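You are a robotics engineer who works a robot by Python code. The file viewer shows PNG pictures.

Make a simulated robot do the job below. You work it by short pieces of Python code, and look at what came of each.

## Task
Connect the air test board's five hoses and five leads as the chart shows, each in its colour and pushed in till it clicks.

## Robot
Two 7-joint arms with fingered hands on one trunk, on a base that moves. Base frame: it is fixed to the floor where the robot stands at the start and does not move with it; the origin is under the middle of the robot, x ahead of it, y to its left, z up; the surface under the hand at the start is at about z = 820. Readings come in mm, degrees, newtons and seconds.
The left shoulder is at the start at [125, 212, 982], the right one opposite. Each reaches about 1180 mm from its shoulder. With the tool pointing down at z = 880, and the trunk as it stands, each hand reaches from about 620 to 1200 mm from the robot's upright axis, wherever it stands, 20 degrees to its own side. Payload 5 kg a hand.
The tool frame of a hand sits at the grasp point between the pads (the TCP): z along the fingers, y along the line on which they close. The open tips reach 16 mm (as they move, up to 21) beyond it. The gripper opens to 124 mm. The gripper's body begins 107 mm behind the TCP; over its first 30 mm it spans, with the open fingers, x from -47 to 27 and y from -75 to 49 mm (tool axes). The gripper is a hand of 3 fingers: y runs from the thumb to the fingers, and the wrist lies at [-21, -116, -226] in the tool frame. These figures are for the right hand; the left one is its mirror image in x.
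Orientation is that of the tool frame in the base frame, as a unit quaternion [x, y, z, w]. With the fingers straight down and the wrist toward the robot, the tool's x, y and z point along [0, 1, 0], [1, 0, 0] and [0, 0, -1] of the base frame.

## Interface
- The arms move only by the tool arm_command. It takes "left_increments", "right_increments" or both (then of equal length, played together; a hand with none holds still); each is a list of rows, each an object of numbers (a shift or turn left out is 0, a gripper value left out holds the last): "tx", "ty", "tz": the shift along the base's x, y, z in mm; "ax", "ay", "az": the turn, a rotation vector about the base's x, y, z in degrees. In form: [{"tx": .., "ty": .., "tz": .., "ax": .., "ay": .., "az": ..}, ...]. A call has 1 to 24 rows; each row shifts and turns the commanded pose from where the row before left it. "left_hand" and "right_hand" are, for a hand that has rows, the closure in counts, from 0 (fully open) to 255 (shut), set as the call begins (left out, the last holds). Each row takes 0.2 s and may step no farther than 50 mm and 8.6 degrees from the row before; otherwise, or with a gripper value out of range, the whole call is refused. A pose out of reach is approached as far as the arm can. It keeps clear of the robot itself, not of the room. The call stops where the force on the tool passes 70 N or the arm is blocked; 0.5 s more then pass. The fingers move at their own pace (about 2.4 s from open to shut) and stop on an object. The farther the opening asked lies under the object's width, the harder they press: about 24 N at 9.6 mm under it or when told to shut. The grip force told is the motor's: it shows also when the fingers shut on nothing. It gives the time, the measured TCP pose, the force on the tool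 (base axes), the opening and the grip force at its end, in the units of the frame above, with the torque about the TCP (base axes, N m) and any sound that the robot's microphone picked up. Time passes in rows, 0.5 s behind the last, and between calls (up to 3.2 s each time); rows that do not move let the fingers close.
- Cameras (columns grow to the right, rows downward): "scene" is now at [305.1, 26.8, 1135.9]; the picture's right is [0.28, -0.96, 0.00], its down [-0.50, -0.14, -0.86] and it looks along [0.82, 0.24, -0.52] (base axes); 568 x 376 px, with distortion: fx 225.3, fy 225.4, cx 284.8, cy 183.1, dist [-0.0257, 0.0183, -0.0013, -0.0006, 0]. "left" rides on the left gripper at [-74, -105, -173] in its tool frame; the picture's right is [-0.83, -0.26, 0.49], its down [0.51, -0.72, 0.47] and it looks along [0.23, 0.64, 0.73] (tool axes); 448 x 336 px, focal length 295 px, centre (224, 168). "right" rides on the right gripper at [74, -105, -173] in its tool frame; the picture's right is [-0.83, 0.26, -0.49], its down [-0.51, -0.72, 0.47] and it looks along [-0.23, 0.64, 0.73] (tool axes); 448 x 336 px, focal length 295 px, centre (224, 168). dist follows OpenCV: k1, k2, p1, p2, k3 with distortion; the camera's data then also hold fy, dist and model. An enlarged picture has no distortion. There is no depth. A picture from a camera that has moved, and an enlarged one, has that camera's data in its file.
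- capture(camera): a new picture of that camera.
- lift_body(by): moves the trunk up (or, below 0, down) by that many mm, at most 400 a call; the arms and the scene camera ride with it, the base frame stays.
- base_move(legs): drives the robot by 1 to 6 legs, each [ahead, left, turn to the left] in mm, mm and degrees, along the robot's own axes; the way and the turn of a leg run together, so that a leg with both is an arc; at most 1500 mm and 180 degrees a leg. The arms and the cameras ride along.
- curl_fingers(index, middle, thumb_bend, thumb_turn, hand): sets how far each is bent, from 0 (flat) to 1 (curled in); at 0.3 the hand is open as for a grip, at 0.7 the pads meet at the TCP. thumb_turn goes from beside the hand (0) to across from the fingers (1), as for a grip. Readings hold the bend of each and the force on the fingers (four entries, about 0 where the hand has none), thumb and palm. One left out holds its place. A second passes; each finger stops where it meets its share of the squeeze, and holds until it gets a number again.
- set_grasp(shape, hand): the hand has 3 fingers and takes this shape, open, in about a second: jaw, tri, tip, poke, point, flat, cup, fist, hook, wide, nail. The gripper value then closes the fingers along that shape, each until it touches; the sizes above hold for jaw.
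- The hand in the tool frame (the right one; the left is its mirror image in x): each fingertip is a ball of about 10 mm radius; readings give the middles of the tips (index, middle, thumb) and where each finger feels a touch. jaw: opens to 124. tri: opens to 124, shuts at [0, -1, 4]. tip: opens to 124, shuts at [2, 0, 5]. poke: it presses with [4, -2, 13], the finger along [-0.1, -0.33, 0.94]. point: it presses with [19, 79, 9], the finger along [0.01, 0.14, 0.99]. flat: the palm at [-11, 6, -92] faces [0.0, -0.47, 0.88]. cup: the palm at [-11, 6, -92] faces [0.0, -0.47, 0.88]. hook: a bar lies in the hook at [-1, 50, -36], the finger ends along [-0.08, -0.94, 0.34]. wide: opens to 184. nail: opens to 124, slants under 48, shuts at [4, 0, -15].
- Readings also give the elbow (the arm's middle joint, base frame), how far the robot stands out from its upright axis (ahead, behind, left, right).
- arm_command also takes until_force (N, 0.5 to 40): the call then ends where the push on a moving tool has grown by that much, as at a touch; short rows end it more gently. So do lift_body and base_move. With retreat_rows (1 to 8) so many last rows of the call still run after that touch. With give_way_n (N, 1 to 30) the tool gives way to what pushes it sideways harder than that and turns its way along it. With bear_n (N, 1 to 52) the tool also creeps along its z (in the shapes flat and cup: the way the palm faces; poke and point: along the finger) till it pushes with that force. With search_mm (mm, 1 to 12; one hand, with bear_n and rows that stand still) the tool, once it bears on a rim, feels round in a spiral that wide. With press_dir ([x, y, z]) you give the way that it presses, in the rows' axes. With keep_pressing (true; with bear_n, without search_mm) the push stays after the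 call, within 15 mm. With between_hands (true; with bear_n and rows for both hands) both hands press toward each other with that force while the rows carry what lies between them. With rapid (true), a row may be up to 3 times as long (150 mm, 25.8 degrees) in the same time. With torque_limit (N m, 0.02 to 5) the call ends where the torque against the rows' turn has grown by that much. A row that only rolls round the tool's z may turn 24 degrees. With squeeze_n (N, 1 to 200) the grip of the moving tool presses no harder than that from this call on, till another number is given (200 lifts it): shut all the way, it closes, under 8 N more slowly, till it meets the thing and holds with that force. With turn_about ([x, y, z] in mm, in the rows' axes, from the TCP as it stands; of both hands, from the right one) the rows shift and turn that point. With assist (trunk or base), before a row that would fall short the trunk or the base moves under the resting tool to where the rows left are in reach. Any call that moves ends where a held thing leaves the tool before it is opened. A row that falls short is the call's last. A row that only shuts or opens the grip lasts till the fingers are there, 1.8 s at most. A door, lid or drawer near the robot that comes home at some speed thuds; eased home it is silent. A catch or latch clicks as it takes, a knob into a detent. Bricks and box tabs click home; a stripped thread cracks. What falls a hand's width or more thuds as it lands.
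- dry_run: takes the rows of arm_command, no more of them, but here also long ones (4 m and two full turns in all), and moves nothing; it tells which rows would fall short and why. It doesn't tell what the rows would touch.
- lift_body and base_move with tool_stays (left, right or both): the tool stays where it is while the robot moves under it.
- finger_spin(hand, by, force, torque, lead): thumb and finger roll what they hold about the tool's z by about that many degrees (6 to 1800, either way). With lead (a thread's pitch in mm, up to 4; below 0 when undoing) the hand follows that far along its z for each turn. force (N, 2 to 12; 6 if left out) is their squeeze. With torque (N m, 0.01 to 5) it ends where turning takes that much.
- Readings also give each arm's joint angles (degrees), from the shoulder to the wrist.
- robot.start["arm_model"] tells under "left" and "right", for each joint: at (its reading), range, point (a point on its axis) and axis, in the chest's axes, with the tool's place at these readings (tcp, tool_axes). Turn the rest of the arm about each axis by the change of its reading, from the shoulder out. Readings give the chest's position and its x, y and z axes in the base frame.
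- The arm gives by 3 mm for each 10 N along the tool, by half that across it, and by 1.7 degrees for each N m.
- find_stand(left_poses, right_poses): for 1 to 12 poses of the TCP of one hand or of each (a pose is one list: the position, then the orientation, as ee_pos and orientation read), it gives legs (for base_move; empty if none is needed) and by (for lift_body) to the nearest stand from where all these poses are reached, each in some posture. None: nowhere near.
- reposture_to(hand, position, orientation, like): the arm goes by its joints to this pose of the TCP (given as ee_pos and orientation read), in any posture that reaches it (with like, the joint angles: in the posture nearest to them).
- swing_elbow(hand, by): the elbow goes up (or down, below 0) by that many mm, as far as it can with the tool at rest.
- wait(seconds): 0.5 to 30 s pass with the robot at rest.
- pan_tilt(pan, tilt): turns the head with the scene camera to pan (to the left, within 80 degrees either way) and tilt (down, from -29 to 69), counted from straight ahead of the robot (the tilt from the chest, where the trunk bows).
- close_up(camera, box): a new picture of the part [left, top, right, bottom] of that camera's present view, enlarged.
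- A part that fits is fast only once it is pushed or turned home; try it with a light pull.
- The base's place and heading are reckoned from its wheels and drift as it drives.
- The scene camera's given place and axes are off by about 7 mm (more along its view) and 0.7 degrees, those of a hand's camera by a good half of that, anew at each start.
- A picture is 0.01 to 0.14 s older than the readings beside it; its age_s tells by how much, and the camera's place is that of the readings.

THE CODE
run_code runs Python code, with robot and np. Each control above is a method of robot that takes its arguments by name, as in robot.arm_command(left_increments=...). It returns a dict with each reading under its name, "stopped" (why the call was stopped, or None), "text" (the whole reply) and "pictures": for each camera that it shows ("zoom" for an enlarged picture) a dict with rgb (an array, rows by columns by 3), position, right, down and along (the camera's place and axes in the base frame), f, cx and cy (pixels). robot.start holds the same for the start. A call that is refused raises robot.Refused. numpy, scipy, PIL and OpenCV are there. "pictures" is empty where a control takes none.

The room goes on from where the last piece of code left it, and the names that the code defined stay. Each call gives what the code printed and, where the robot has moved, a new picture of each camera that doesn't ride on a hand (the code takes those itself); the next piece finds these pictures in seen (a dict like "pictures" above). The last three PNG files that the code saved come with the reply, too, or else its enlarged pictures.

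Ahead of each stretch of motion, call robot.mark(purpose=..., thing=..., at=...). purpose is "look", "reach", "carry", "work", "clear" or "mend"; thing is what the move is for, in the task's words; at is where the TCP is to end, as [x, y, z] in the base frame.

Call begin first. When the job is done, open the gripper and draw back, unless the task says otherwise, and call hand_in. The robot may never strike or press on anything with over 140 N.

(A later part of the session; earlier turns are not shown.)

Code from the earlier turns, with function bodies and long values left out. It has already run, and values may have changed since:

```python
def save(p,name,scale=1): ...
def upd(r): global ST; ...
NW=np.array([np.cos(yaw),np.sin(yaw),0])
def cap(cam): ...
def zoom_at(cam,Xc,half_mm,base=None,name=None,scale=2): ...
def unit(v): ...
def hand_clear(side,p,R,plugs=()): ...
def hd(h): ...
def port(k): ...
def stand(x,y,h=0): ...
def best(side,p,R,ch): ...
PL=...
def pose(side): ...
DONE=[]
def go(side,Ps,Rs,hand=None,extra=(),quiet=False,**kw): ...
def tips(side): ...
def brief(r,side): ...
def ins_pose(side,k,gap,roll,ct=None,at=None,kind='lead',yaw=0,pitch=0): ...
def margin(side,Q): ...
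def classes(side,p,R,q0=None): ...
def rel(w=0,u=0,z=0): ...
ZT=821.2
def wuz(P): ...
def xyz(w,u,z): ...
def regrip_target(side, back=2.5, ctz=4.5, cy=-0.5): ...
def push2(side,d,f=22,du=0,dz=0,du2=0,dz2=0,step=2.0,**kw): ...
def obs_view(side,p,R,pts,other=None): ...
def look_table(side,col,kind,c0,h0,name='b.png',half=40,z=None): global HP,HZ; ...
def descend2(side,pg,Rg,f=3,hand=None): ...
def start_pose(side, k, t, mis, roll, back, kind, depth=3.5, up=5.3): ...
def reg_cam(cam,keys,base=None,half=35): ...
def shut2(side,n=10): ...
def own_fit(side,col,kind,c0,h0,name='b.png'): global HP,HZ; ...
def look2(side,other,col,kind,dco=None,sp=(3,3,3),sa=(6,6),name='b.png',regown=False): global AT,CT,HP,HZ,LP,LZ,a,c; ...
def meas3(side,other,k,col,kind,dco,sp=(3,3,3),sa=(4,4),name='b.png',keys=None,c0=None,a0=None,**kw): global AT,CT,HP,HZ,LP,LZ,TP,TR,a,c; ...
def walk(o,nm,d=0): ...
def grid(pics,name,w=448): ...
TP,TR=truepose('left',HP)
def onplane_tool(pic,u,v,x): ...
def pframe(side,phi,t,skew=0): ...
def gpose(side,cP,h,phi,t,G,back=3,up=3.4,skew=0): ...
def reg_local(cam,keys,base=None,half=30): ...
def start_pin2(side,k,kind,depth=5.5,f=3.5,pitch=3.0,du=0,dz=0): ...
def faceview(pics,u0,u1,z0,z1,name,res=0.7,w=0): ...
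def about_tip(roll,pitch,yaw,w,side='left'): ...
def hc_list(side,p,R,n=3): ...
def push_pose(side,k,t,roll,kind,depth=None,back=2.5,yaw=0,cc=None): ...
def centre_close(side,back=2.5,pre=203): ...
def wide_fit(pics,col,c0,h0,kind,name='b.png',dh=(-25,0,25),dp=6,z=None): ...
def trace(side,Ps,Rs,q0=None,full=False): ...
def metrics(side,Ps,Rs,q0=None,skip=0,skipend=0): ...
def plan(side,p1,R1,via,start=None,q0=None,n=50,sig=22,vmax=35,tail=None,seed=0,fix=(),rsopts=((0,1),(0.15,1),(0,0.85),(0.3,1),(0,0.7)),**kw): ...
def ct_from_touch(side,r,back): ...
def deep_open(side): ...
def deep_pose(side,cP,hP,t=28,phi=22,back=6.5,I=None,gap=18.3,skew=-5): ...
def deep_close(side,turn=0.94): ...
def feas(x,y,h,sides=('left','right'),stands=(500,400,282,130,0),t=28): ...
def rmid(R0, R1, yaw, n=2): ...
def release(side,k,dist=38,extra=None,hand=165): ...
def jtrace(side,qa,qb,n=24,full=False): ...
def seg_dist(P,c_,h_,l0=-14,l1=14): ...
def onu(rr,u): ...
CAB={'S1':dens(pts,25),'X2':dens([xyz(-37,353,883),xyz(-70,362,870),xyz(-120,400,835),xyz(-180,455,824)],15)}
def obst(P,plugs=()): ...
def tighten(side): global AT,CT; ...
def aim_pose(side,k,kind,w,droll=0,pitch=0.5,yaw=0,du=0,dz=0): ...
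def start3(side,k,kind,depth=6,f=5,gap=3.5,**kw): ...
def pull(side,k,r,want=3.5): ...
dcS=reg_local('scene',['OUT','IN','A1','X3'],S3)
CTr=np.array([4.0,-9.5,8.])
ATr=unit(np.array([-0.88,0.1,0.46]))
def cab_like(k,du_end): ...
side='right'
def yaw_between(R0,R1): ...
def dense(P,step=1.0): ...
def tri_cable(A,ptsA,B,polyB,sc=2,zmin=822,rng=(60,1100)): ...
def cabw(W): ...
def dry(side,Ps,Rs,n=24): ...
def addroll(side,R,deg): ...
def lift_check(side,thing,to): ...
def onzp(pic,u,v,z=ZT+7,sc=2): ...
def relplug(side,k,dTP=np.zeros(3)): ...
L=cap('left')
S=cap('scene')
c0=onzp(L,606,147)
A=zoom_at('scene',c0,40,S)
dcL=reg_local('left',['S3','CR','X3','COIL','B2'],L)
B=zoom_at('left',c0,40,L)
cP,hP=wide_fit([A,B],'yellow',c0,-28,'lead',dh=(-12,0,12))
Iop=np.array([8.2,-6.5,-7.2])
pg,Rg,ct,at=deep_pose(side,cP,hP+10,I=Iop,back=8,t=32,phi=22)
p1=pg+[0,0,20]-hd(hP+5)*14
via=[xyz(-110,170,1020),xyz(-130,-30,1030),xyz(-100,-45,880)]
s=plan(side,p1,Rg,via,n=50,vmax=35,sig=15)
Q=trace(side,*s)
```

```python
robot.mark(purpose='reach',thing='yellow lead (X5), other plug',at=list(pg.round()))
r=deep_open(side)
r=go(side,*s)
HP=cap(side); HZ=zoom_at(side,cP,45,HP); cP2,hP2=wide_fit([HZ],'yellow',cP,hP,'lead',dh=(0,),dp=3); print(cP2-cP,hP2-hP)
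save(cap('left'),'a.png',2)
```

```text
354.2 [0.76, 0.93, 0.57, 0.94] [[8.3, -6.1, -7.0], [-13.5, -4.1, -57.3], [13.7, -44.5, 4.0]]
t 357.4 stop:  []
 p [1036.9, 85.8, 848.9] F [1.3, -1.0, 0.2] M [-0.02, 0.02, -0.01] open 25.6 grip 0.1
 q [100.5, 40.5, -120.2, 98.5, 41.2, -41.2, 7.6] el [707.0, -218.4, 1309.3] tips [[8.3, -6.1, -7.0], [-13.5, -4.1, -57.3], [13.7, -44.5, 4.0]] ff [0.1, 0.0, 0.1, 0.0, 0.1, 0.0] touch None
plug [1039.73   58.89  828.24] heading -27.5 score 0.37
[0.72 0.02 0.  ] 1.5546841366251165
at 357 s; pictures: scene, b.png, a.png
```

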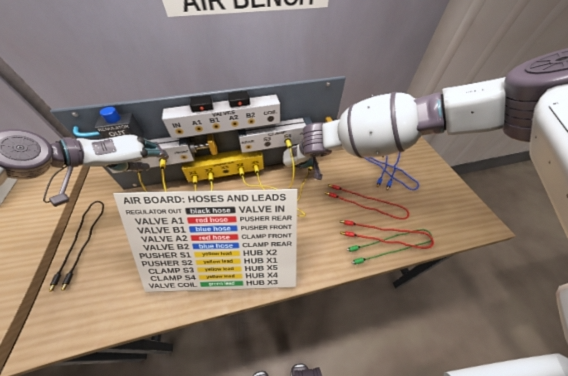

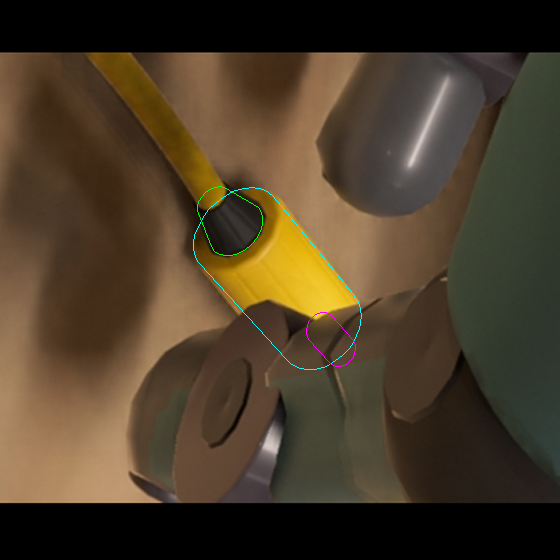

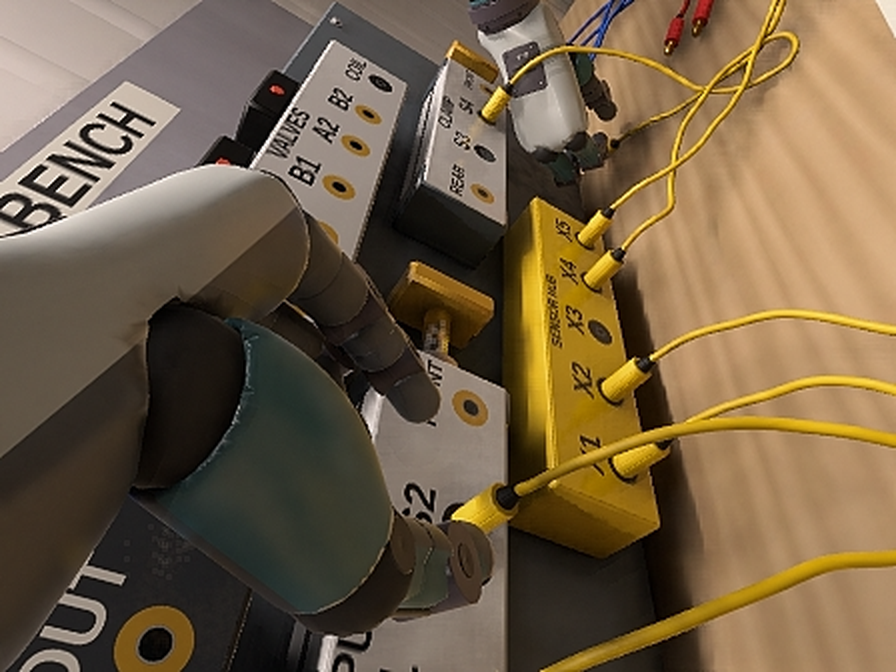

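```python
cP,hP=cP2,hP2
pg,Rg,ct,at=deep_pose(side,cP,hP+9,back=8.5,t=32,phi=22,gap=19.6); print(hc_list(side,pg,Rg))
r=descend2(side,pg,Rg,f=2)
HZ=zoom_at(side,cP,45,cap(side),'a.png')
```

```text
[(13, 8.5), (7, 13.6), (3, 14.5)]
t 360.3 stop: stopped in row 11 (right hand): the force on the tool changed by as much as was asked; the commanded pose now lies on the row's line, as far along as the tool g []
 p [1050.7, 79.0, 828.7] F [1.3, -1.0, 4.2] M [0.0, 0.04, 0.01] open 25.0 grip 1.9
 q [98.7, 39.5, -120.1, 94.7, 41.4, -38.6, 6.0] el [712.1, -211.9, 1296.9] tips [[9.6, -5.5, -5.7], [-13.5, -4.1, -57.3], [13.7, -44.5, 4.0]] ff [4.3, 0.0, 0.1, 0.1, 0.0, 0.1] touch [[15.3, -0.8, 0.8], None, None]
 tips z 8.6 11.3 vs plan [ 0.7 -1.4  0.5]
at 360 s; pictures: scene, a.png
```

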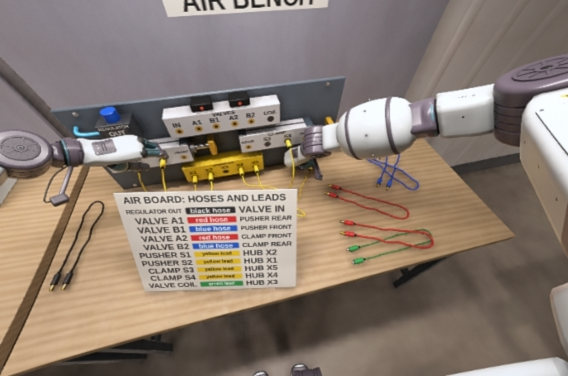

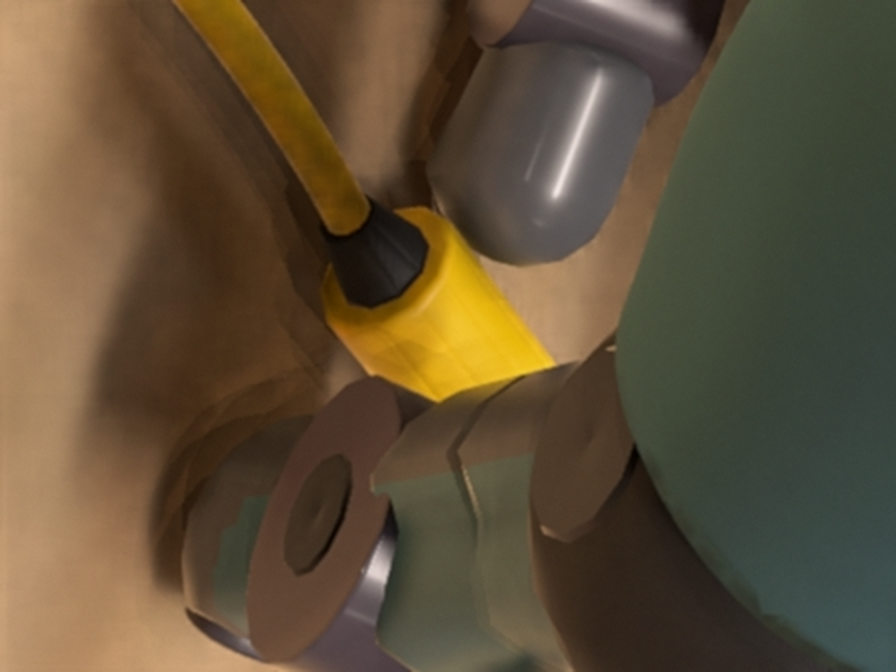

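```python
cP3,hP3=wide_fit([HZ],'yellow',cP,hP,'lead',dh=(0,),dp=2)
def tipsrel(side,cP,hP):
    return [np.array([(t-cP)@hd(hP),(t-cP)@hd(hP+90),t[2]-ZT]).round(1) for t in tips(side)[::2]]
print(tipsrel(side,cP3,hP3))
p,R=pose(side); t=p+R@np.array([8.3,-28.1,5.4]); print('thumb closed',(t-cP3)@hd(hP3),(t-cP3)@hd(hP3+90),t[2]-ZT)
```

```text
plug [1039.87   58.41  828.22] heading -27.2 score 0.33
[array([-10.8,  17.5,   8.6]), array([ -7.5, -22.7,  11.3])]
thumb closed -2.7496555301277086 -6.382402071109045 7.839723243139588
at 360 s; pictures: b.png
```

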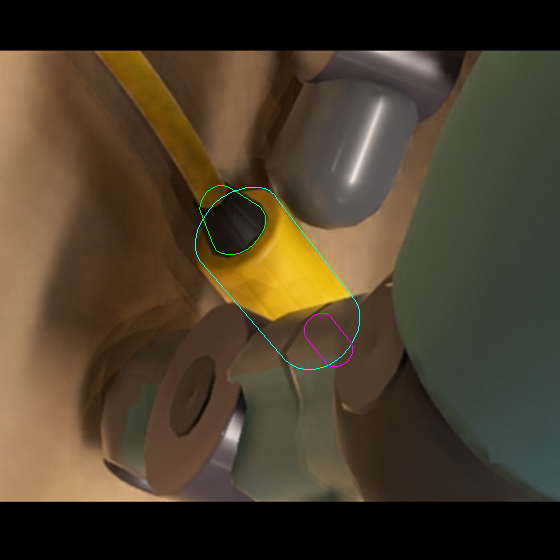

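```python
r=deep_close(side)
if r[side+'_grip_force']>8:
    robot.mark(purpose='carry',thing='yellow lead to CLAMP S3',at=list(ins_pose(side,'S3',9,14,CTr,ATr)[0].round()))
    r=upd(robot.arm_command(right_increments=[rel(0,0,4),rel(-2,0,6),rel(-8,-3,7),rel(-14,-6,7)])); brief(r,side)
    AT=at; CT,AT=ct_from_touch(side,r,7); print(CT,AT)
    p,R=pose(side); HZ=zoom_at(side,p+R@CT,45,cap(side),'a.png')
```

```text
t 361.6 stop:  []
 p [1051.4, 78.4, 829.5] F [2.6, -4.1, 8.8] M [0.01, 0.11, 0.02] open 13.6 grip 23.3
 q [98.9, 39.5, -120.1, 94.7, 41.6, -38.6, 5.8] el [711.3, -213.7, 1297.4] tips [[9.7, -2.2, -6.3], [-13.5, -4.1, -57.3], [8.6, -27.7, 5.8]] ff [25.9, 0.1, 0.0, 0.0, 20.2, 0.1] touch [[11.5, -5.4, 0.2], None, [9.0, -20.9, 4.2]]
[0.75, 0.93, 0.7, 0.98] [8.82 8.13]
t 363.0 stop:  []
 p [1028.8, 68.6, 850.8] F [-0.8, -0.4, -0.5] M [-0.02, 0.01, -0.02] open 13.0 grip 18.5
 q [100.4, 43.1, -119.8, 100.2, 40.8, -40.9, 6.0] el [695.5, -234.4, 1308.4] tips [[9.8, 0.3, -5.6], [-13.5, -4.1, -57.3], [8.9, -26.5, 5.5]] ff [18.5, 0.0, 0.0, 0.0, 17.9, 0.0] touch [[10.7, -4.4, -1.8], None, [9.9, -17.2, 4.9]]
[ 4.37 -9.21  4.91] [-0.85  0.23  0.48]
at 363 s; pictures: scene, a.png
```

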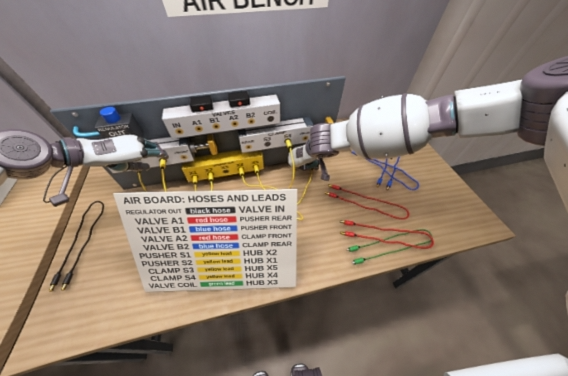

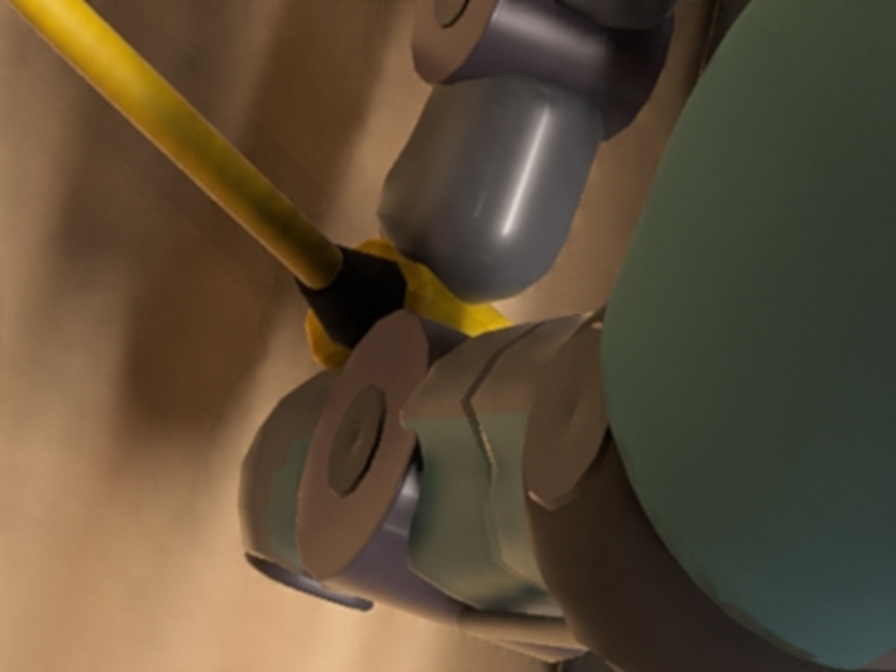

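```python
k='S3'; AT=unit(np.array([-0.87,0.1,0.48])); CT=np.array([3.8,-10.,6.])
p1,R1=ins_pose(side,k,11,14)
via=[xyz(-100,-35,890),xyz(-120,0,1030),xyz(-90,140,1045)]
s=plan(side,p1,R1,via,n=50,vmax=30,sig=12)
Q=trace(side,*s); print(np.c_[np.array([wuz(x) for x in s[0]])[-len(Q):].round(),Q.round()])
```

```text
rs (0, 1) via [array([-93., -53., 848.]), array([-155.,  -68., 1036.]), array([ -92.,  102., 1076.])]
n 17 {'table': (27, 12, 'r0'), 'board': (19, 5, 'r0'), 'plugs': (24, 11, 'r17'), 'cable': (33, 4, 'r0'), 'margin': (20, 3, 'r8')} dq 14 q [ 101.   49. -109.  106.  108.  -11.  -60.]
n 17 {'table': (27, 12, 'r0'), 'board': (19, 5, 'r0'), 'plugs': (24, 11, 'r17'), 'cable': (33, 4, 'r0'), 'margin': (20, 3, 'r8')} dq 14 q [ 101.   49. -109.  106.  108.  -11.  -60.]
[[ -12.  -21.  851.  100.   43. -120.  100.   41.  -41.    6.]
 [ -23.  -25.  851.  100.   45. -120.  102.   40.  -40.    6.]
 [ -47.  -34.  856.  100.   49. -120.  105.   38.  -38.    6.]
 [ -70.  -42.  869.  102.   53. -120.  110.   38.  -36.    5.]
 [ -90.  -47.  890.  104.   57. -121.  113.   40.  -33.    2.]
 [-105.  -48.  914.  107.   60. -123.  116.   44.  -31.   -1.]
 [-115.  -45.  941.  110.   62. -124.  119.   48.  -29.   -5.]
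 [-121.  -37.  967.  114.   64. -125.  120.   54.  -27.  -10.]
 [-124.  -25.  993.  118.   65. -126.  122.   60.  -25.  -14.]
 [-123.   -8. 1016.  120.   64. -127.  122.   65.  -23.  -17.]
 [-118.   14. 1034.  121.   63. -126.  122.   70.  -21.  -19.]
 [-110.   39. 1045.  121.   61. -126.  121.   73.  -19.  -21.]
 [ -98.   65. 1049.  121.   58. -125.  120.   77.  -16.  -23.]
 [ -84.   89. 1045.  120.   55. -125.  117.   80.  -12.  -25.]
 [ -69.  110. 1034.  118.   51. -126.  114.   88.   -8.  -32.]
 [ -53.  128. 1018.  112.   50. -121.  111.  100.   -8.  -46.]
 [ -39.  141. 1001.  104.   50. -113.  107.  106.  -10.  -56.]
 [ -33.  145.  992.  101.   49. -109.  106.  108.  -11.  -60.]]
at 363 s; pictures: none, as the robot has not moved
```

```python
r=go(side,*s)
if r[side+'_grip_force']>8:
    robot.mark(purpose='work',thing='yellow lead into CLAMP S3',at=list((p1+NW*20).round()))
    r=tighten(side)
    dcL=reg_local('left',['CR','X3','COIL','B2','A2','S3'])
    meas3(side,'left',k,'yellow','lead',dcL,sp=(2,2,2),sa=(6,6))
    for dr in (-3,0,3):
        pp=aim_pose(side,k,'lead',11,droll=dr,pitch=1.0); print(dr,hc_list(side,*pp),hand_clear(side,*pp,DONE))
save(cap('left'),'a.png',2)
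```

```text
t 367.0 stop:  []
 p [991.1, 231.4, 993.1] F [-0.1, 0.1, -0.5] M [0.01, -0.02, -0.04] open 12.9 grip 18.2
 q [98.4, 49.8, -107.0, 106.0, 105.3, -12.2, -57.3] el [658.1, -273.6, 1310.0] tips [[9.8, 0.3, -5.6], [-13.5, -4.1, -57.3], [8.5, -24.9, 6.3]] ff [18.0, 0.0, 0.1, 0.0, 17.8, 0.1] touch [[10.7, -5.5, -1.5], None, [9.9, -17.9, 5.2]]
t 367.8 stop:  []
 p [991.5, 231.4, 992.9] F [-0.2, 0.0, -0.3] M [-0.01, -0.01, 0.01] open 12.4 grip 19.4
 q [98.5, 49.8, -107.0, 106.1, 105.1, -12.1, -57.2] el [658.1, -273.6, 1310.0] tips [[6.5, 2.3, -4.3], [-13.5, -4.1, -57.3], [8.5, -23.0, 5.8]] ff [19.4, 0.1, 0.0, 0.0, 19.9, 0.0] touch [[8.0, -1.8, 1.0], None, [7.7, -14.7, 4.1]]
reg left ['CR', 'S3', 'X3', 'B2', 'COIL', 'A2', 'B2', 'COIL', 'A2', 'B2', 'CR', 'S3'] [ 0.3  -0.51 -0.14  0.02  0.06  0.  ] rms 0.23
reg right ['OUT', 'IN', 'A1', 'IN', 'A1', 'A1', 'PF', 'X3'] [-0.25 -1.28 -0.37  0.   -0.11 -0.04] rms 0.18
true-read [-1.37  0.55  0.1 ]
fit shift [ 2.03 -0.38 -1.12 -5.22  4.12] score 0.36 2nd [-0.03  0.06  0.    0.17  0.1 ]
tip-port: w -10.82 u -1.06 z 2.12 axis yaw -5.4 pitch 3.9
CT [ 0.78 -8.54  8.25] AT [-0.92  0.03  0.4 ]
-3 [(13, 3.1), (17, 6.0), (7, 11.2)] {'table': (178, 11), 'board': (3, 13), 'chart': (139, 14), 'plugs': (24, 11), 'cable': (42, 11)}
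0 [(13, 3.9), (17, 6.0), (7, 11.3)] {'table': (176, 11), 'board': (4, 13), 'chart': (143, 14), 'plugs': (21, 11), 'cable': (40, 11)}
3 [(13, 4.7), (17, 6.0), (7, 11.3)] {'table': (174, 11), 'board': (5, 13), 'chart': (146, 14), 'plugs': (19, 11), 'cable': (38, 11)}
at 368 s; pictures: scene, b.png, a.png
```

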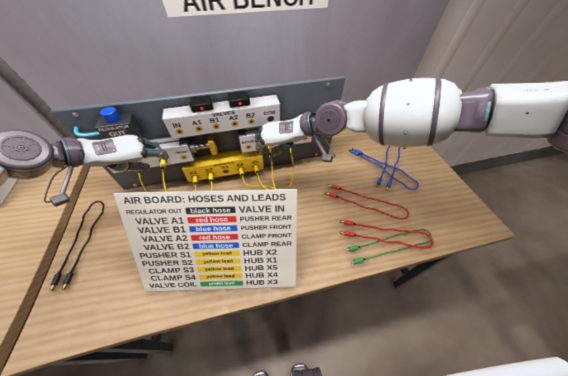

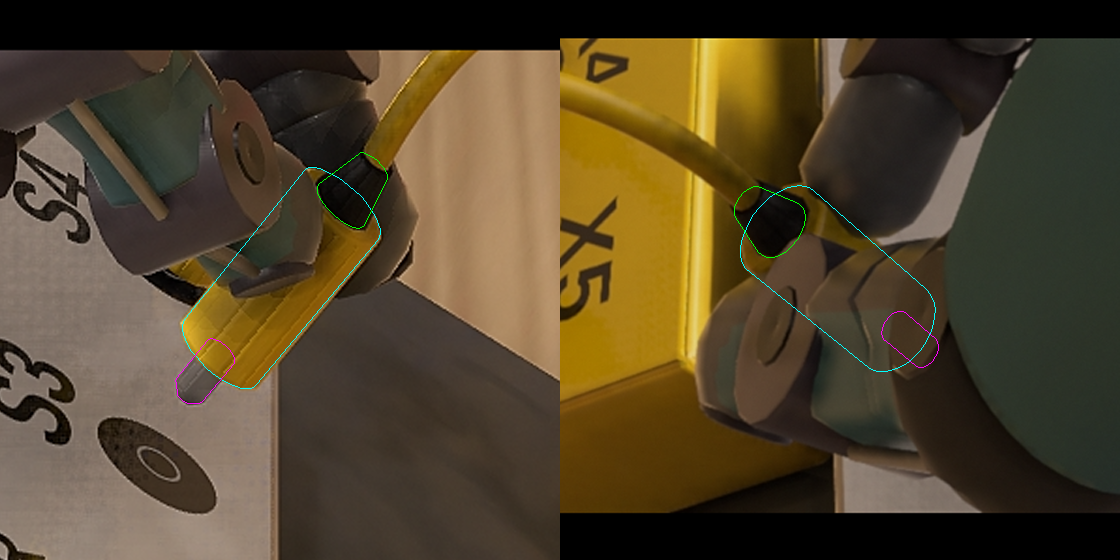

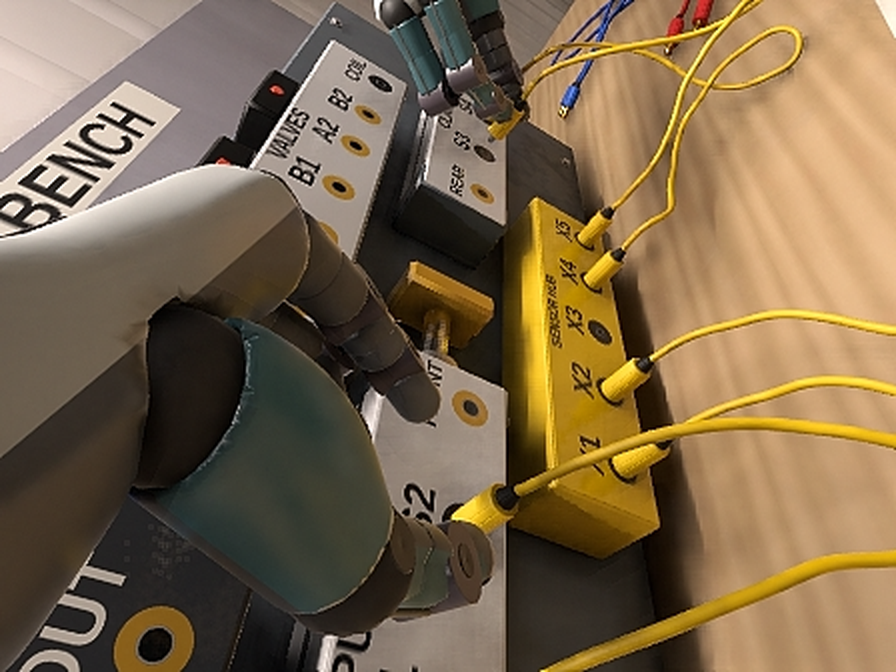

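```python
r=start3(side,k,'lead',droll=1,pitch=1.5,yaw=0)
meas3(side,'left',k,'yellow','lead',dcL,sp=(1.5,1.5,1.5),sa=(4,4))
```

```text
t 370.8 stop: stopped in row 8 (right hand): the force on the tool changed by as much as was asked; the commanded pose now lies on the row's line, as far along as the tool go []
 p [1007.0, 231.8, 992.4] F [-0.2, -0.2, 0.4] M [0.02, 0.0, 0.05] open 12.4 grip 19.6
 q [89.1, 49.0, -93.4, 100.0, 118.5, -24.7, -74.9] el [653.0, -269.6, 1261.0] tips [[6.5, 2.3, -4.3], [-13.5, -4.1, -57.3], [8.9, -22.0, 6.4]] ff [19.7, 0.0, 0.0, 0.0, 20.0, 0.0] touch [[9.4, -2.3, 0.5], None, [9.8, -14.5, 4.5]]
 F [-0.22 -0.18  0.4 ]
reg right ['OUT', 'IN', 'A1', 'IN', 'A1', 'A1', 'PF', 'X3'] [ 0.13 -1.26 -0.09  0.   -0.02 -0.01] rms 0.17
true-read [-0.88  0.66  0.64]
fit shift [-2.46 -0.5  -0.32 -1.22 -1.92] score 0.34 2nd [ 0.01 -0.01 -0.   -0.08 -0.  ]
tip-port: w 3.05 u -0.46 z -0.06 axis yaw -1.2 pitch -0.2
CT [ 3.08 -9.2   7.42] AT [-0.91  0.    0.42]
at 371 s; pictures: scene, b.png
```

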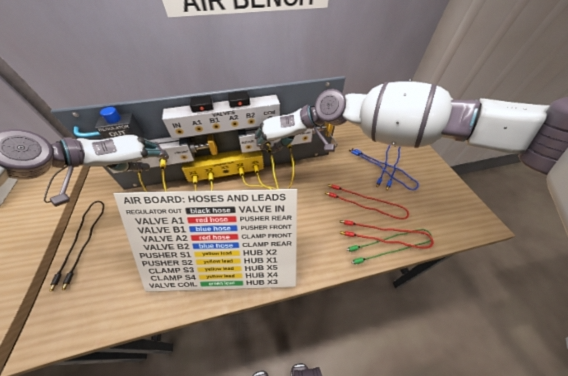

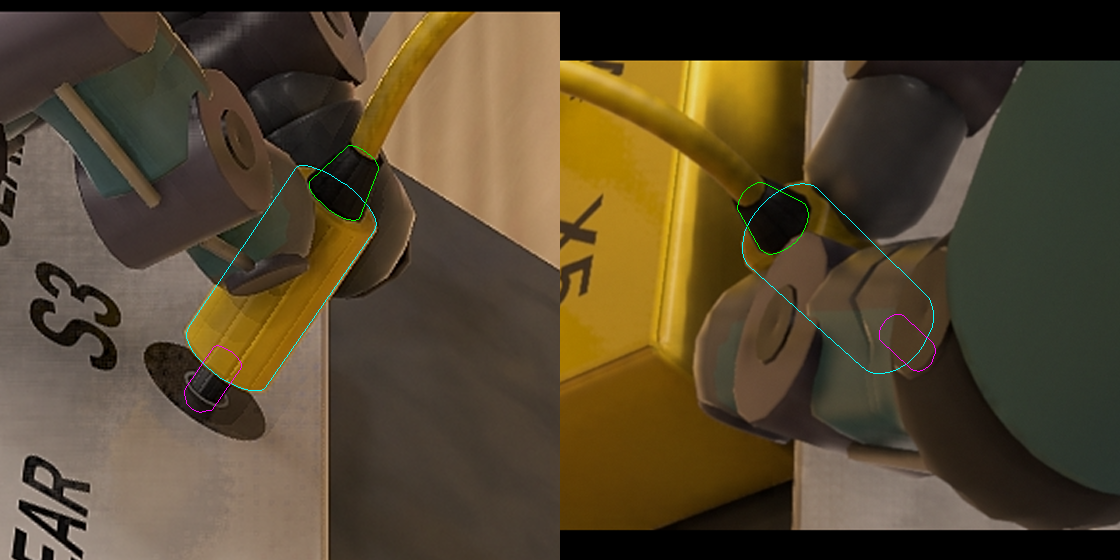

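```python
print(hc_list(side,TP,TR))
r=push2(side,13,f=22,du=-0.4,du2=-1.2,step=2.6)
LZ=zoom_at('left',port(k)-NW*12,40,name='a.png')
```

```text
[(13, 10.1), (17, 12.2), (7, 18.1)]
stop None ['heard: snap'] F(wuz) [-10.12   0.22   0.5 ] M [0.0, 0.07, 0.0] open 12.5 grip 21.2 p [1014.3, 231.5, 993.6] tips [6.5, 2.3, -4.3] [10.9, -21.8, 5.2] ff [21.1, 0.1, 0.1, 0.0, 20.3, 0.1]
at 373 s; pictures: scene, a.png
```

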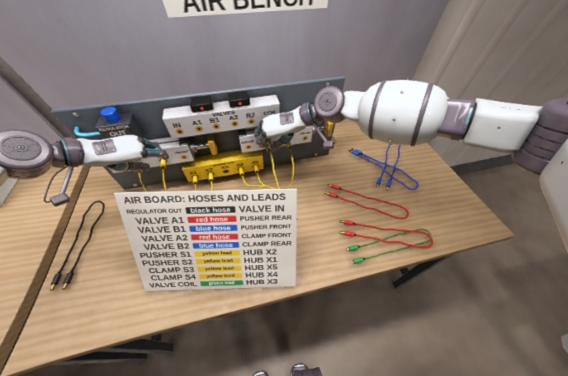

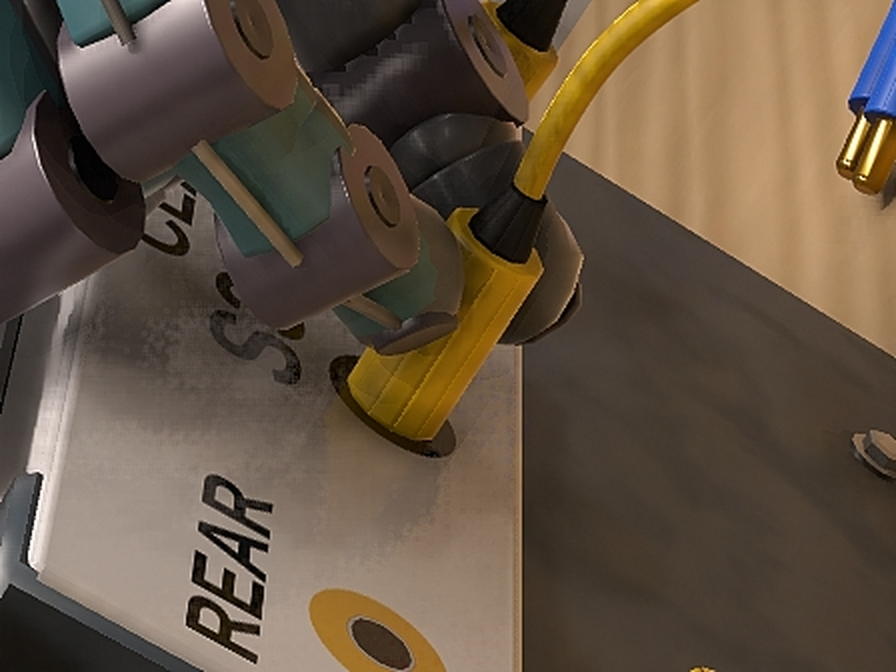

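```python
r=pull(side,k,r,want=4)
LZ=zoom_at('left',port(k)-NW*12,40,name='a.png')
S=cap('scene'); S['dc']=dcS; A=zoom_at('scene',np.array([740,-90,ZT+7]),210,S,'c.png')
```

```text
stop None [] F(wuz) [2.05 1.52 1.2 ] M [0.01, -0.1, 0.03] open 12.2 grip 19.8 p [1014.1, 230.0, 992.1] tips [7.3, 4.3, -4.7] [10.2, -22.5, 4.7] ff [21.3, 0.1, 0.1, 0.0, 18.4, 0.0]
at 374 s; pictures: scene, a.png, c.png
```

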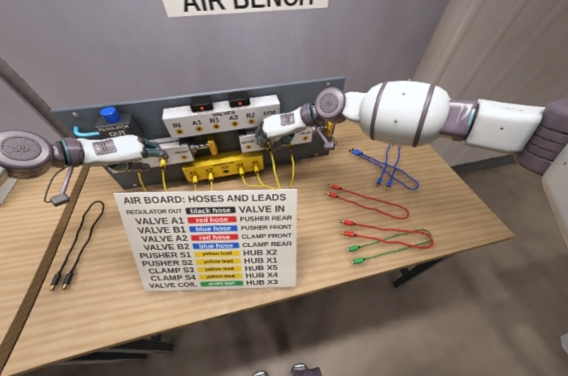

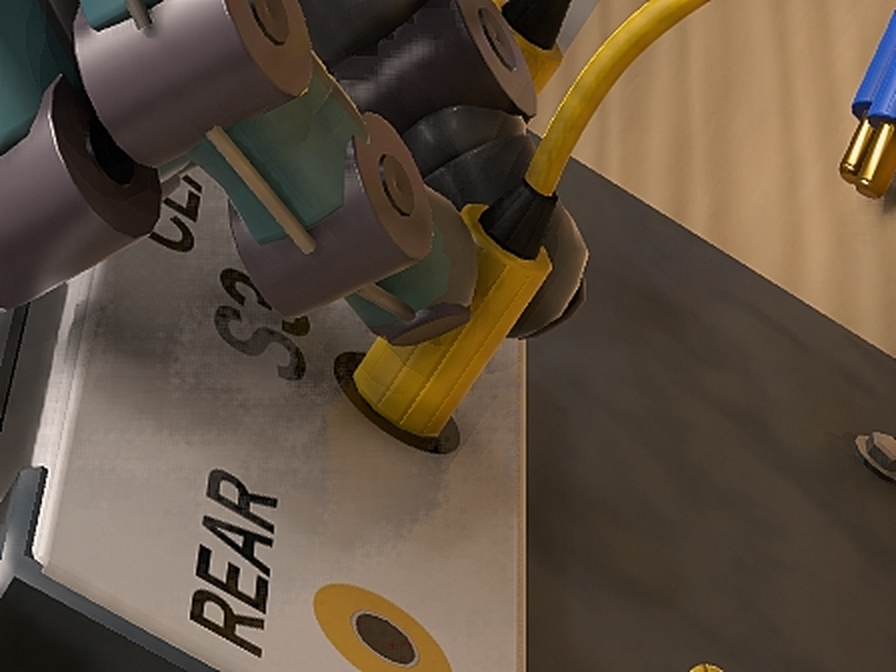

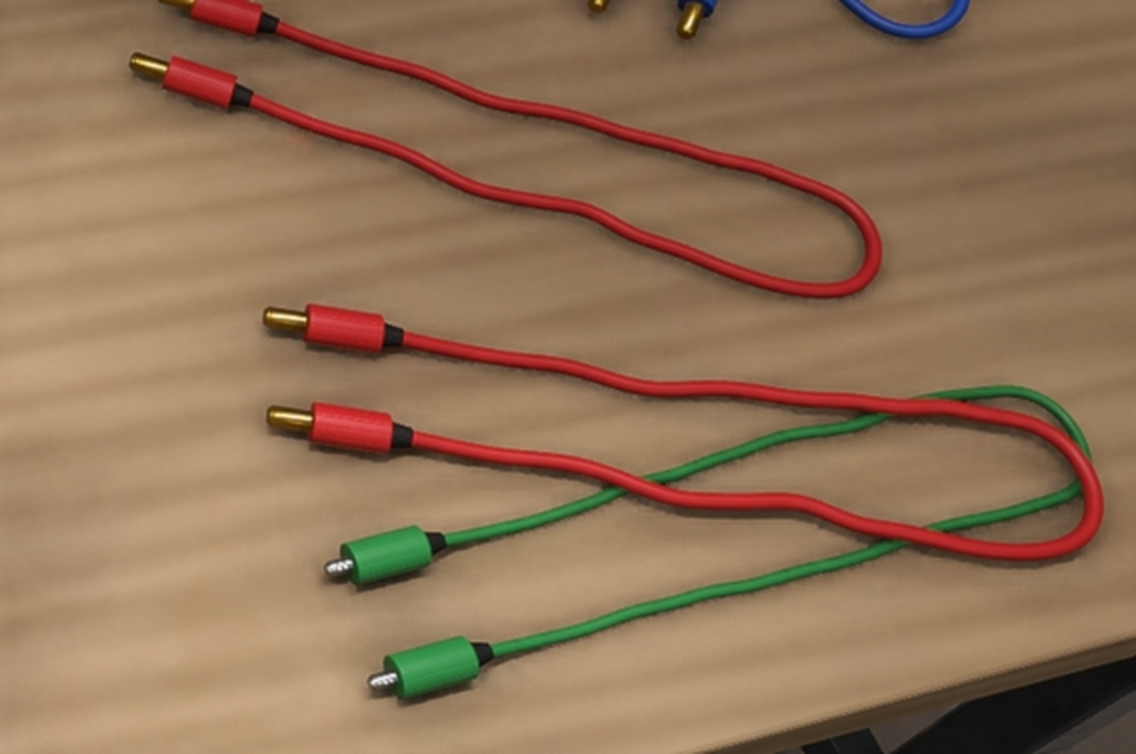

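```python
DONE.append('S3'); r=release(side,'S3',dist=34)
S=cap('scene'); S['dc']=dcS
res={}
for nm,col,kind in (('r1a','red','hose'),('r1b','red','hose'),('g1','green','lead'),('g2','green','lead')):
    _,x,y,h=PL[nm]; c0=np.array([x,y,ZT+7]); A=zoom_at('scene',c0,40,S); A['dc']=dcS
    res[nm]=wide_fit([A],col,c0,h,kind,name=('a.png' if nm=='r1a' else 'b.png' if nm=='g2' else 'd.png'),dh=(-8,0,8),dp=4)
for nm in ('r1a','g2'):
    cc,h=res[nm]; pg,Rg,ct,at=deep_pose('right',cc,h,I=Iop,back=9)
    print(nm,wuz(cc),hand_clear('right',pg,Rg,DONE)); 
    for q in classes('right',pg,Rg): print('  ',q.round(),margin('right',q[None]).round())
```

```text
t 375.2 stop:  []
 p [993.0, 213.6, 1019.0] F [0.1, 0.1, 0.1] M [-0.02, -0.02, -0.01] open 47.1 grip 0.1
 q [90.9, 52.0, -93.2, 103.2, 118.2, -26.1, -73.0] el [639.8, -286.7, 1277.2] tips [[0.9, 34.7, 5.1], [-13.5, -4.1, -57.3], [0.7, -33.3, 4.1]] ff [0.0, 0.0, 0.0, 0.0, 0.0, 0.0] touch None
plug [730.87  -2.95 828.2 ] heading 72.2 score 0.54
plug [770.57 -13.84 828.21] heading 71.8 score 0.54
plug [682.11   0.63 828.21] heading 96.0 score 0.42
plug [641.77  -1.47 828.18] heading 96.3 score 0.43
r1a [-315.56  -65.1   828.2 ] {'table': (4, 12), 'board': (302, 16), 'chart': (164, 13), 'plugs': (318, 11), 'cable': (202, 17)}
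   [  80.   76. -106.  122.   97.  -47. -138.] [22.]
   [  90.   75. -116.  122.  -81.   45.   41.] [22.]
   [-51. 133.   7. 122. -24.  15.  -2.] [14.]
   [-51. 141.   1. 122.  11.  14. -35.] [6.]
   [ -51.  143.   -0.  122. -157.  -15.  135.] [4.]
g2 [-404.16  -55.53  828.2 ] {'table': (4, 12), 'board': (349, 16), 'chart': (196, 17), 'plugs': (359, 16), 'cable': (249, 11)}
   [  72.   80. -100.  127.   94.  -59. -157.] [15.]
   [  85.   79. -115.  127.  -85.   56.   22.] [17.]
   [-50. 133.   2. 127. -47.  20.  -3.] [14.]
   [-50. 138.  -1. 127. 149. -17. 163.] [9.]
   [-51. 146.  -5. 127.   2.  14. -47.] [1.]
   [109. -19. 141. 127. -91. -65.  65.] [4.]
at 375 s; pictures: scene, a.png, d.png, b.png
```

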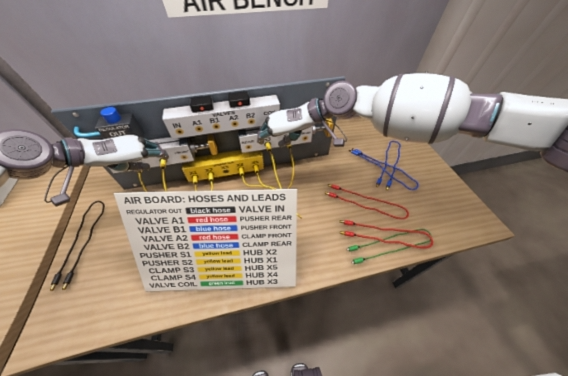

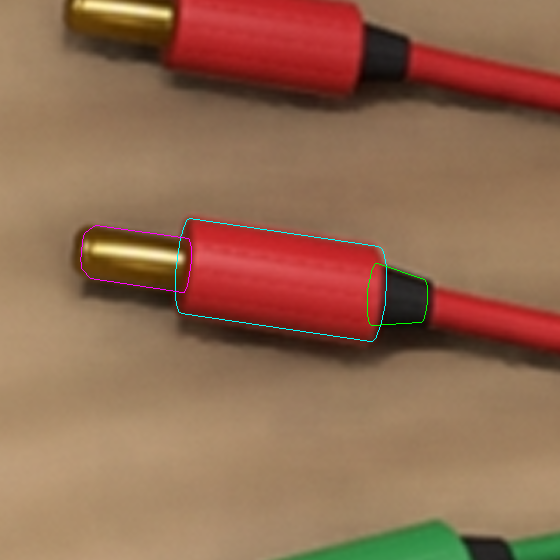

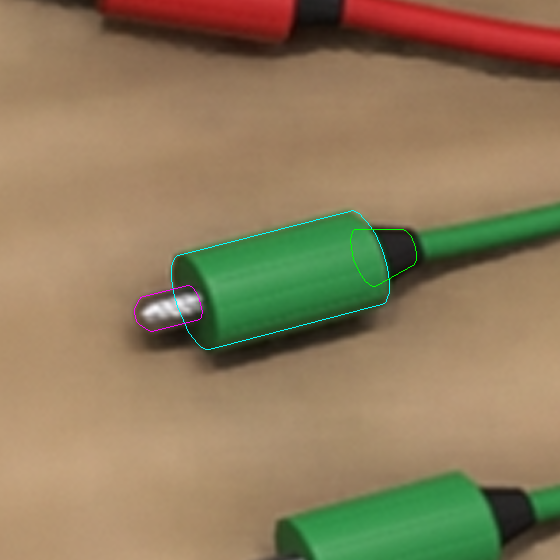

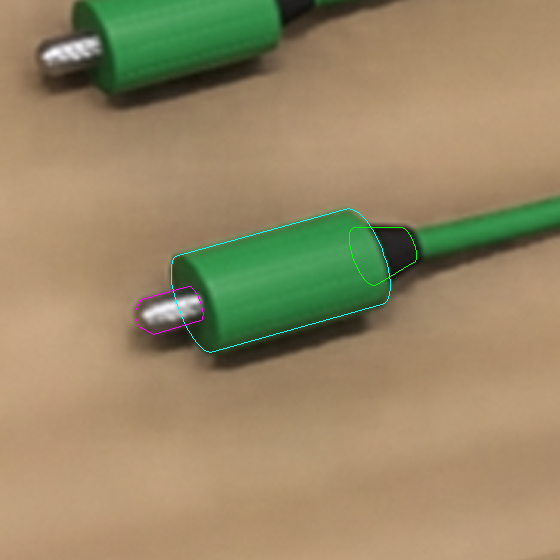

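```python
CAB['S3']=cabw([(-36,138,980),(-70,136,972),(-110,128,950),(-160,112,915),(-220,90,875),(-280,60,845)])
THING='red hose'; cP,hP=res['r1a']
pg,Rg,ct,at=deep_pose(side,cP,hP,I=Iop,back=9); p1=pg+[0,0,22]
via=[xyz(-120,60,1050),xyz(-290,-70,980)]
s=plan(side,p1,Rg,via,n=30,vmax=38,sig=15)
m=metrics(side,*s)
if m['cl']>22 and m['m']>8 and m['n']<=24:
    robot.mark(purpose='reach',thing='red hose (near), first plug',at=list(pg.round()))
    r=deep_open(side)
    r=go(side,*s)
    HP=cap(side); HZ=zoom_at(side,cP,45,HP); cP2,hP2=wide_fit([HZ],'red',cP,hP,'hose',dh=(0,),dp=3); print(cP2-cP,hP2-hP); save(HP,'a.png',2)
```

```text
rs (0, 1) via [array([-120.,   60., 1050.]), array([-290.,  -70.,  980.])]
n 13 {'table': (26, 12, 'r13'), 'board': (23, 13, 'r0'), 'plugs': (35, 11, 'r0'), 'cable': (54, 11, 'r0'), 'margin': (20, 4, 'r11'), 'self': (42, 0, 'r5')} dq 6 q [  77.   77.  -99.  123.   97.  -50. -137.]
376.7 [0.76, 0.93, 0.54, 0.94] [[7.5, -5.7, -4.7], [-13.5, -4.1, -57.3], [13.7, -44.5, 3.5]]
t 379.8 stop:  []
 p [710.4, 7.3, 849.8] F [-0.2, -0.6, 0.2] M [0.01, 0.01, 0.0] open 24.9 grip 0.0
 q [76.4, 77.1, -98.8, 123.7, 96.8, -50.4, -136.3] el [447.2, -391.7, 1280.8] tips [[8.3, -7.2, -5.9], [-13.5, -4.1, -57.3], [13.7, -44.5, 3.5]] ff [0.1, 0.0, 0.0, 0.1, 0.0, 0.0] touch None
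plug [730.88  -3.33 828.21] heading 71.0 score 0.48
[ 0.01 -0.38  0.  ] -1.2744623005379907
at 380 s; pictures: scene, b.png, a.png
```

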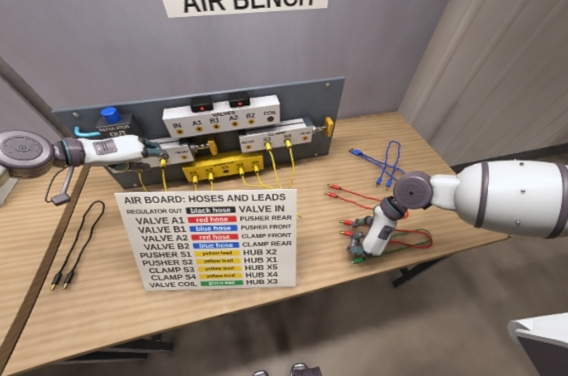

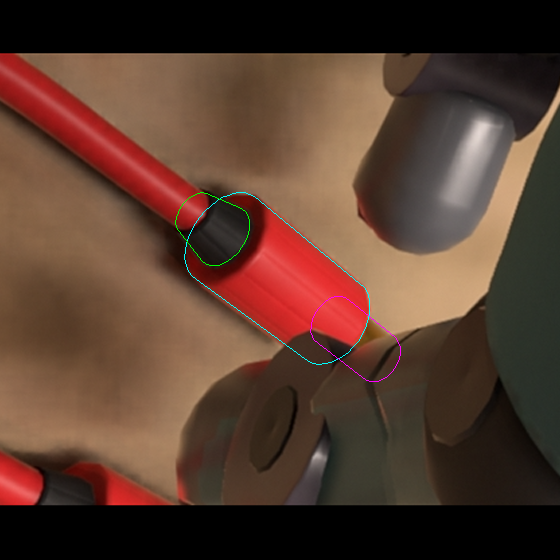

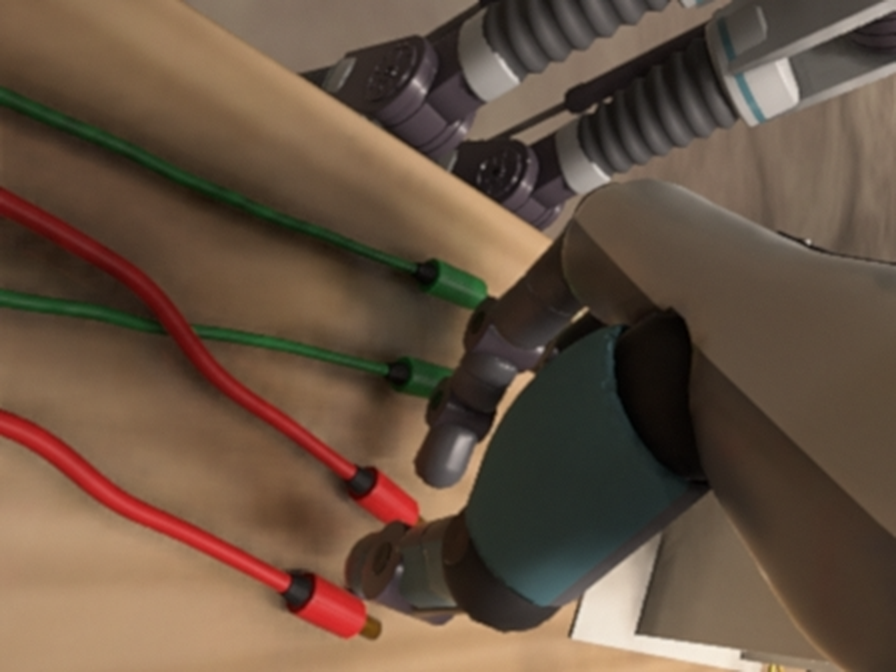

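```python
cP,hP=cP2,hP2
pg,Rg,ct,at=deep_pose(side,cP,hP,back=9)
r=descend2(side,pg,Rg,f=2); print(tipsrel(side,cP,hP))
HP=cap(side); save(HP,'a.png',2)
```

```text
t 381.3 stop: stopped in row 5 (right hand): the force on the tool changed by as much as was asked; the commanded pose now lies on the row's line, as far along as the tool go []
 p [708.2, 6.4, 839.5] F [1.3, -1.1, 2.0] M [-0.04, 0.02, 0.03] open 27.1 grip 1.0
 q [75.3, 76.9, -98.9, 123.2, 95.9, -49.0, -135.1] el [448.9, -386.9, 1279.5] tips [[8.1, -4.0, -6.2], [-13.5, -4.1, -57.3], [13.7, -44.5, 3.5]] ff [2.2, 0.0, 0.0, 0.0, 0.1, 0.0] touch [[15.1, 19.3, -8.9], None, None]
 tips z 20.9 23.7 vs plan [-0.8  0.4 11.6]
[array([-8.6, 22.3, 20.9]), array([-12.8, -19.4,  23.7])]
at 381 s; pictures: scene, a.png
```

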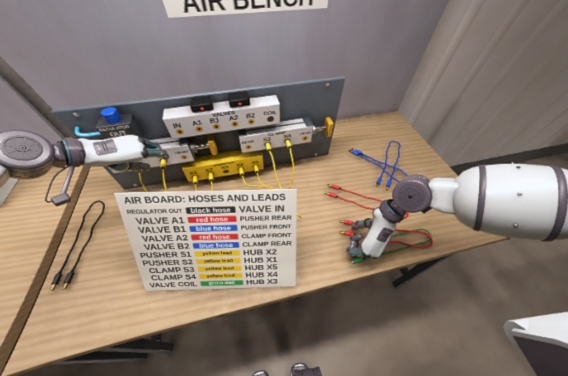

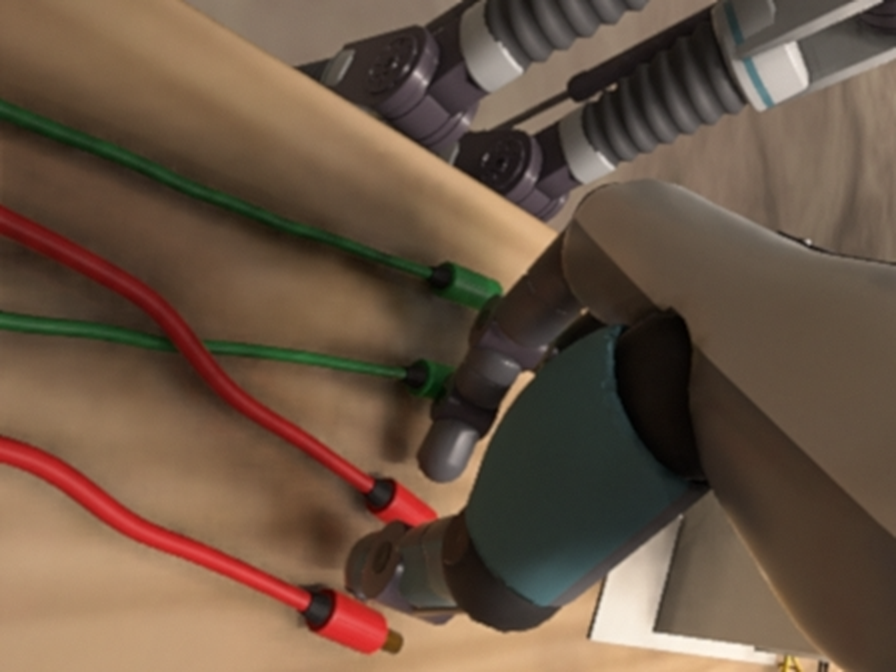

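```python
robot.mark(purpose='reach',thing='red hose (near), first plug',at=list(pg.round()))
p,R=pose(side); f_=hd(hP)
pg,Rg,ct,at=deep_pose(side,cP,hP,I=np.array([8.2,-5.5,-6.3]),back=9)
pts=[p,p+[0,0,4]+f_*8,pg+f_*22+[0,0,15],pg+f_*32+[0,0,11],pg+f_*33+[0,0,5],pg+f_*31+[0,0,2.5]]
r=go(side,np.array(pts),np.array([R]*len(pts)),until_force=2.5); print(tipsrel(side,cP,hP))
HP=cap(side); save(HP,'a.png',2)
```

```text
t 383.5 stop:  []
 p [719.8, 34.9, 830.3] F [-0.8, 0.5, -0.4] M [-0.01, 0.01, 0.02] open 24.9 grip 0.1
 q [74.5, 72.9, -98.3, 122.3, 93.5, -48.2, -131.2] el [475.5, -377.4, 1262.6] tips [[8.2, -7.3, -5.3], [-13.5, -4.1, -57.3], [13.7, -44.5, 3.5]] ff [0.0, 0.0, 0.0, 0.0, 0.1, 0.0] touch None
[array([22.1, 17.3, 12. ]), array([ 17.8, -21. ,  14.6])]
at 383 s; pictures: scene, a.png
```

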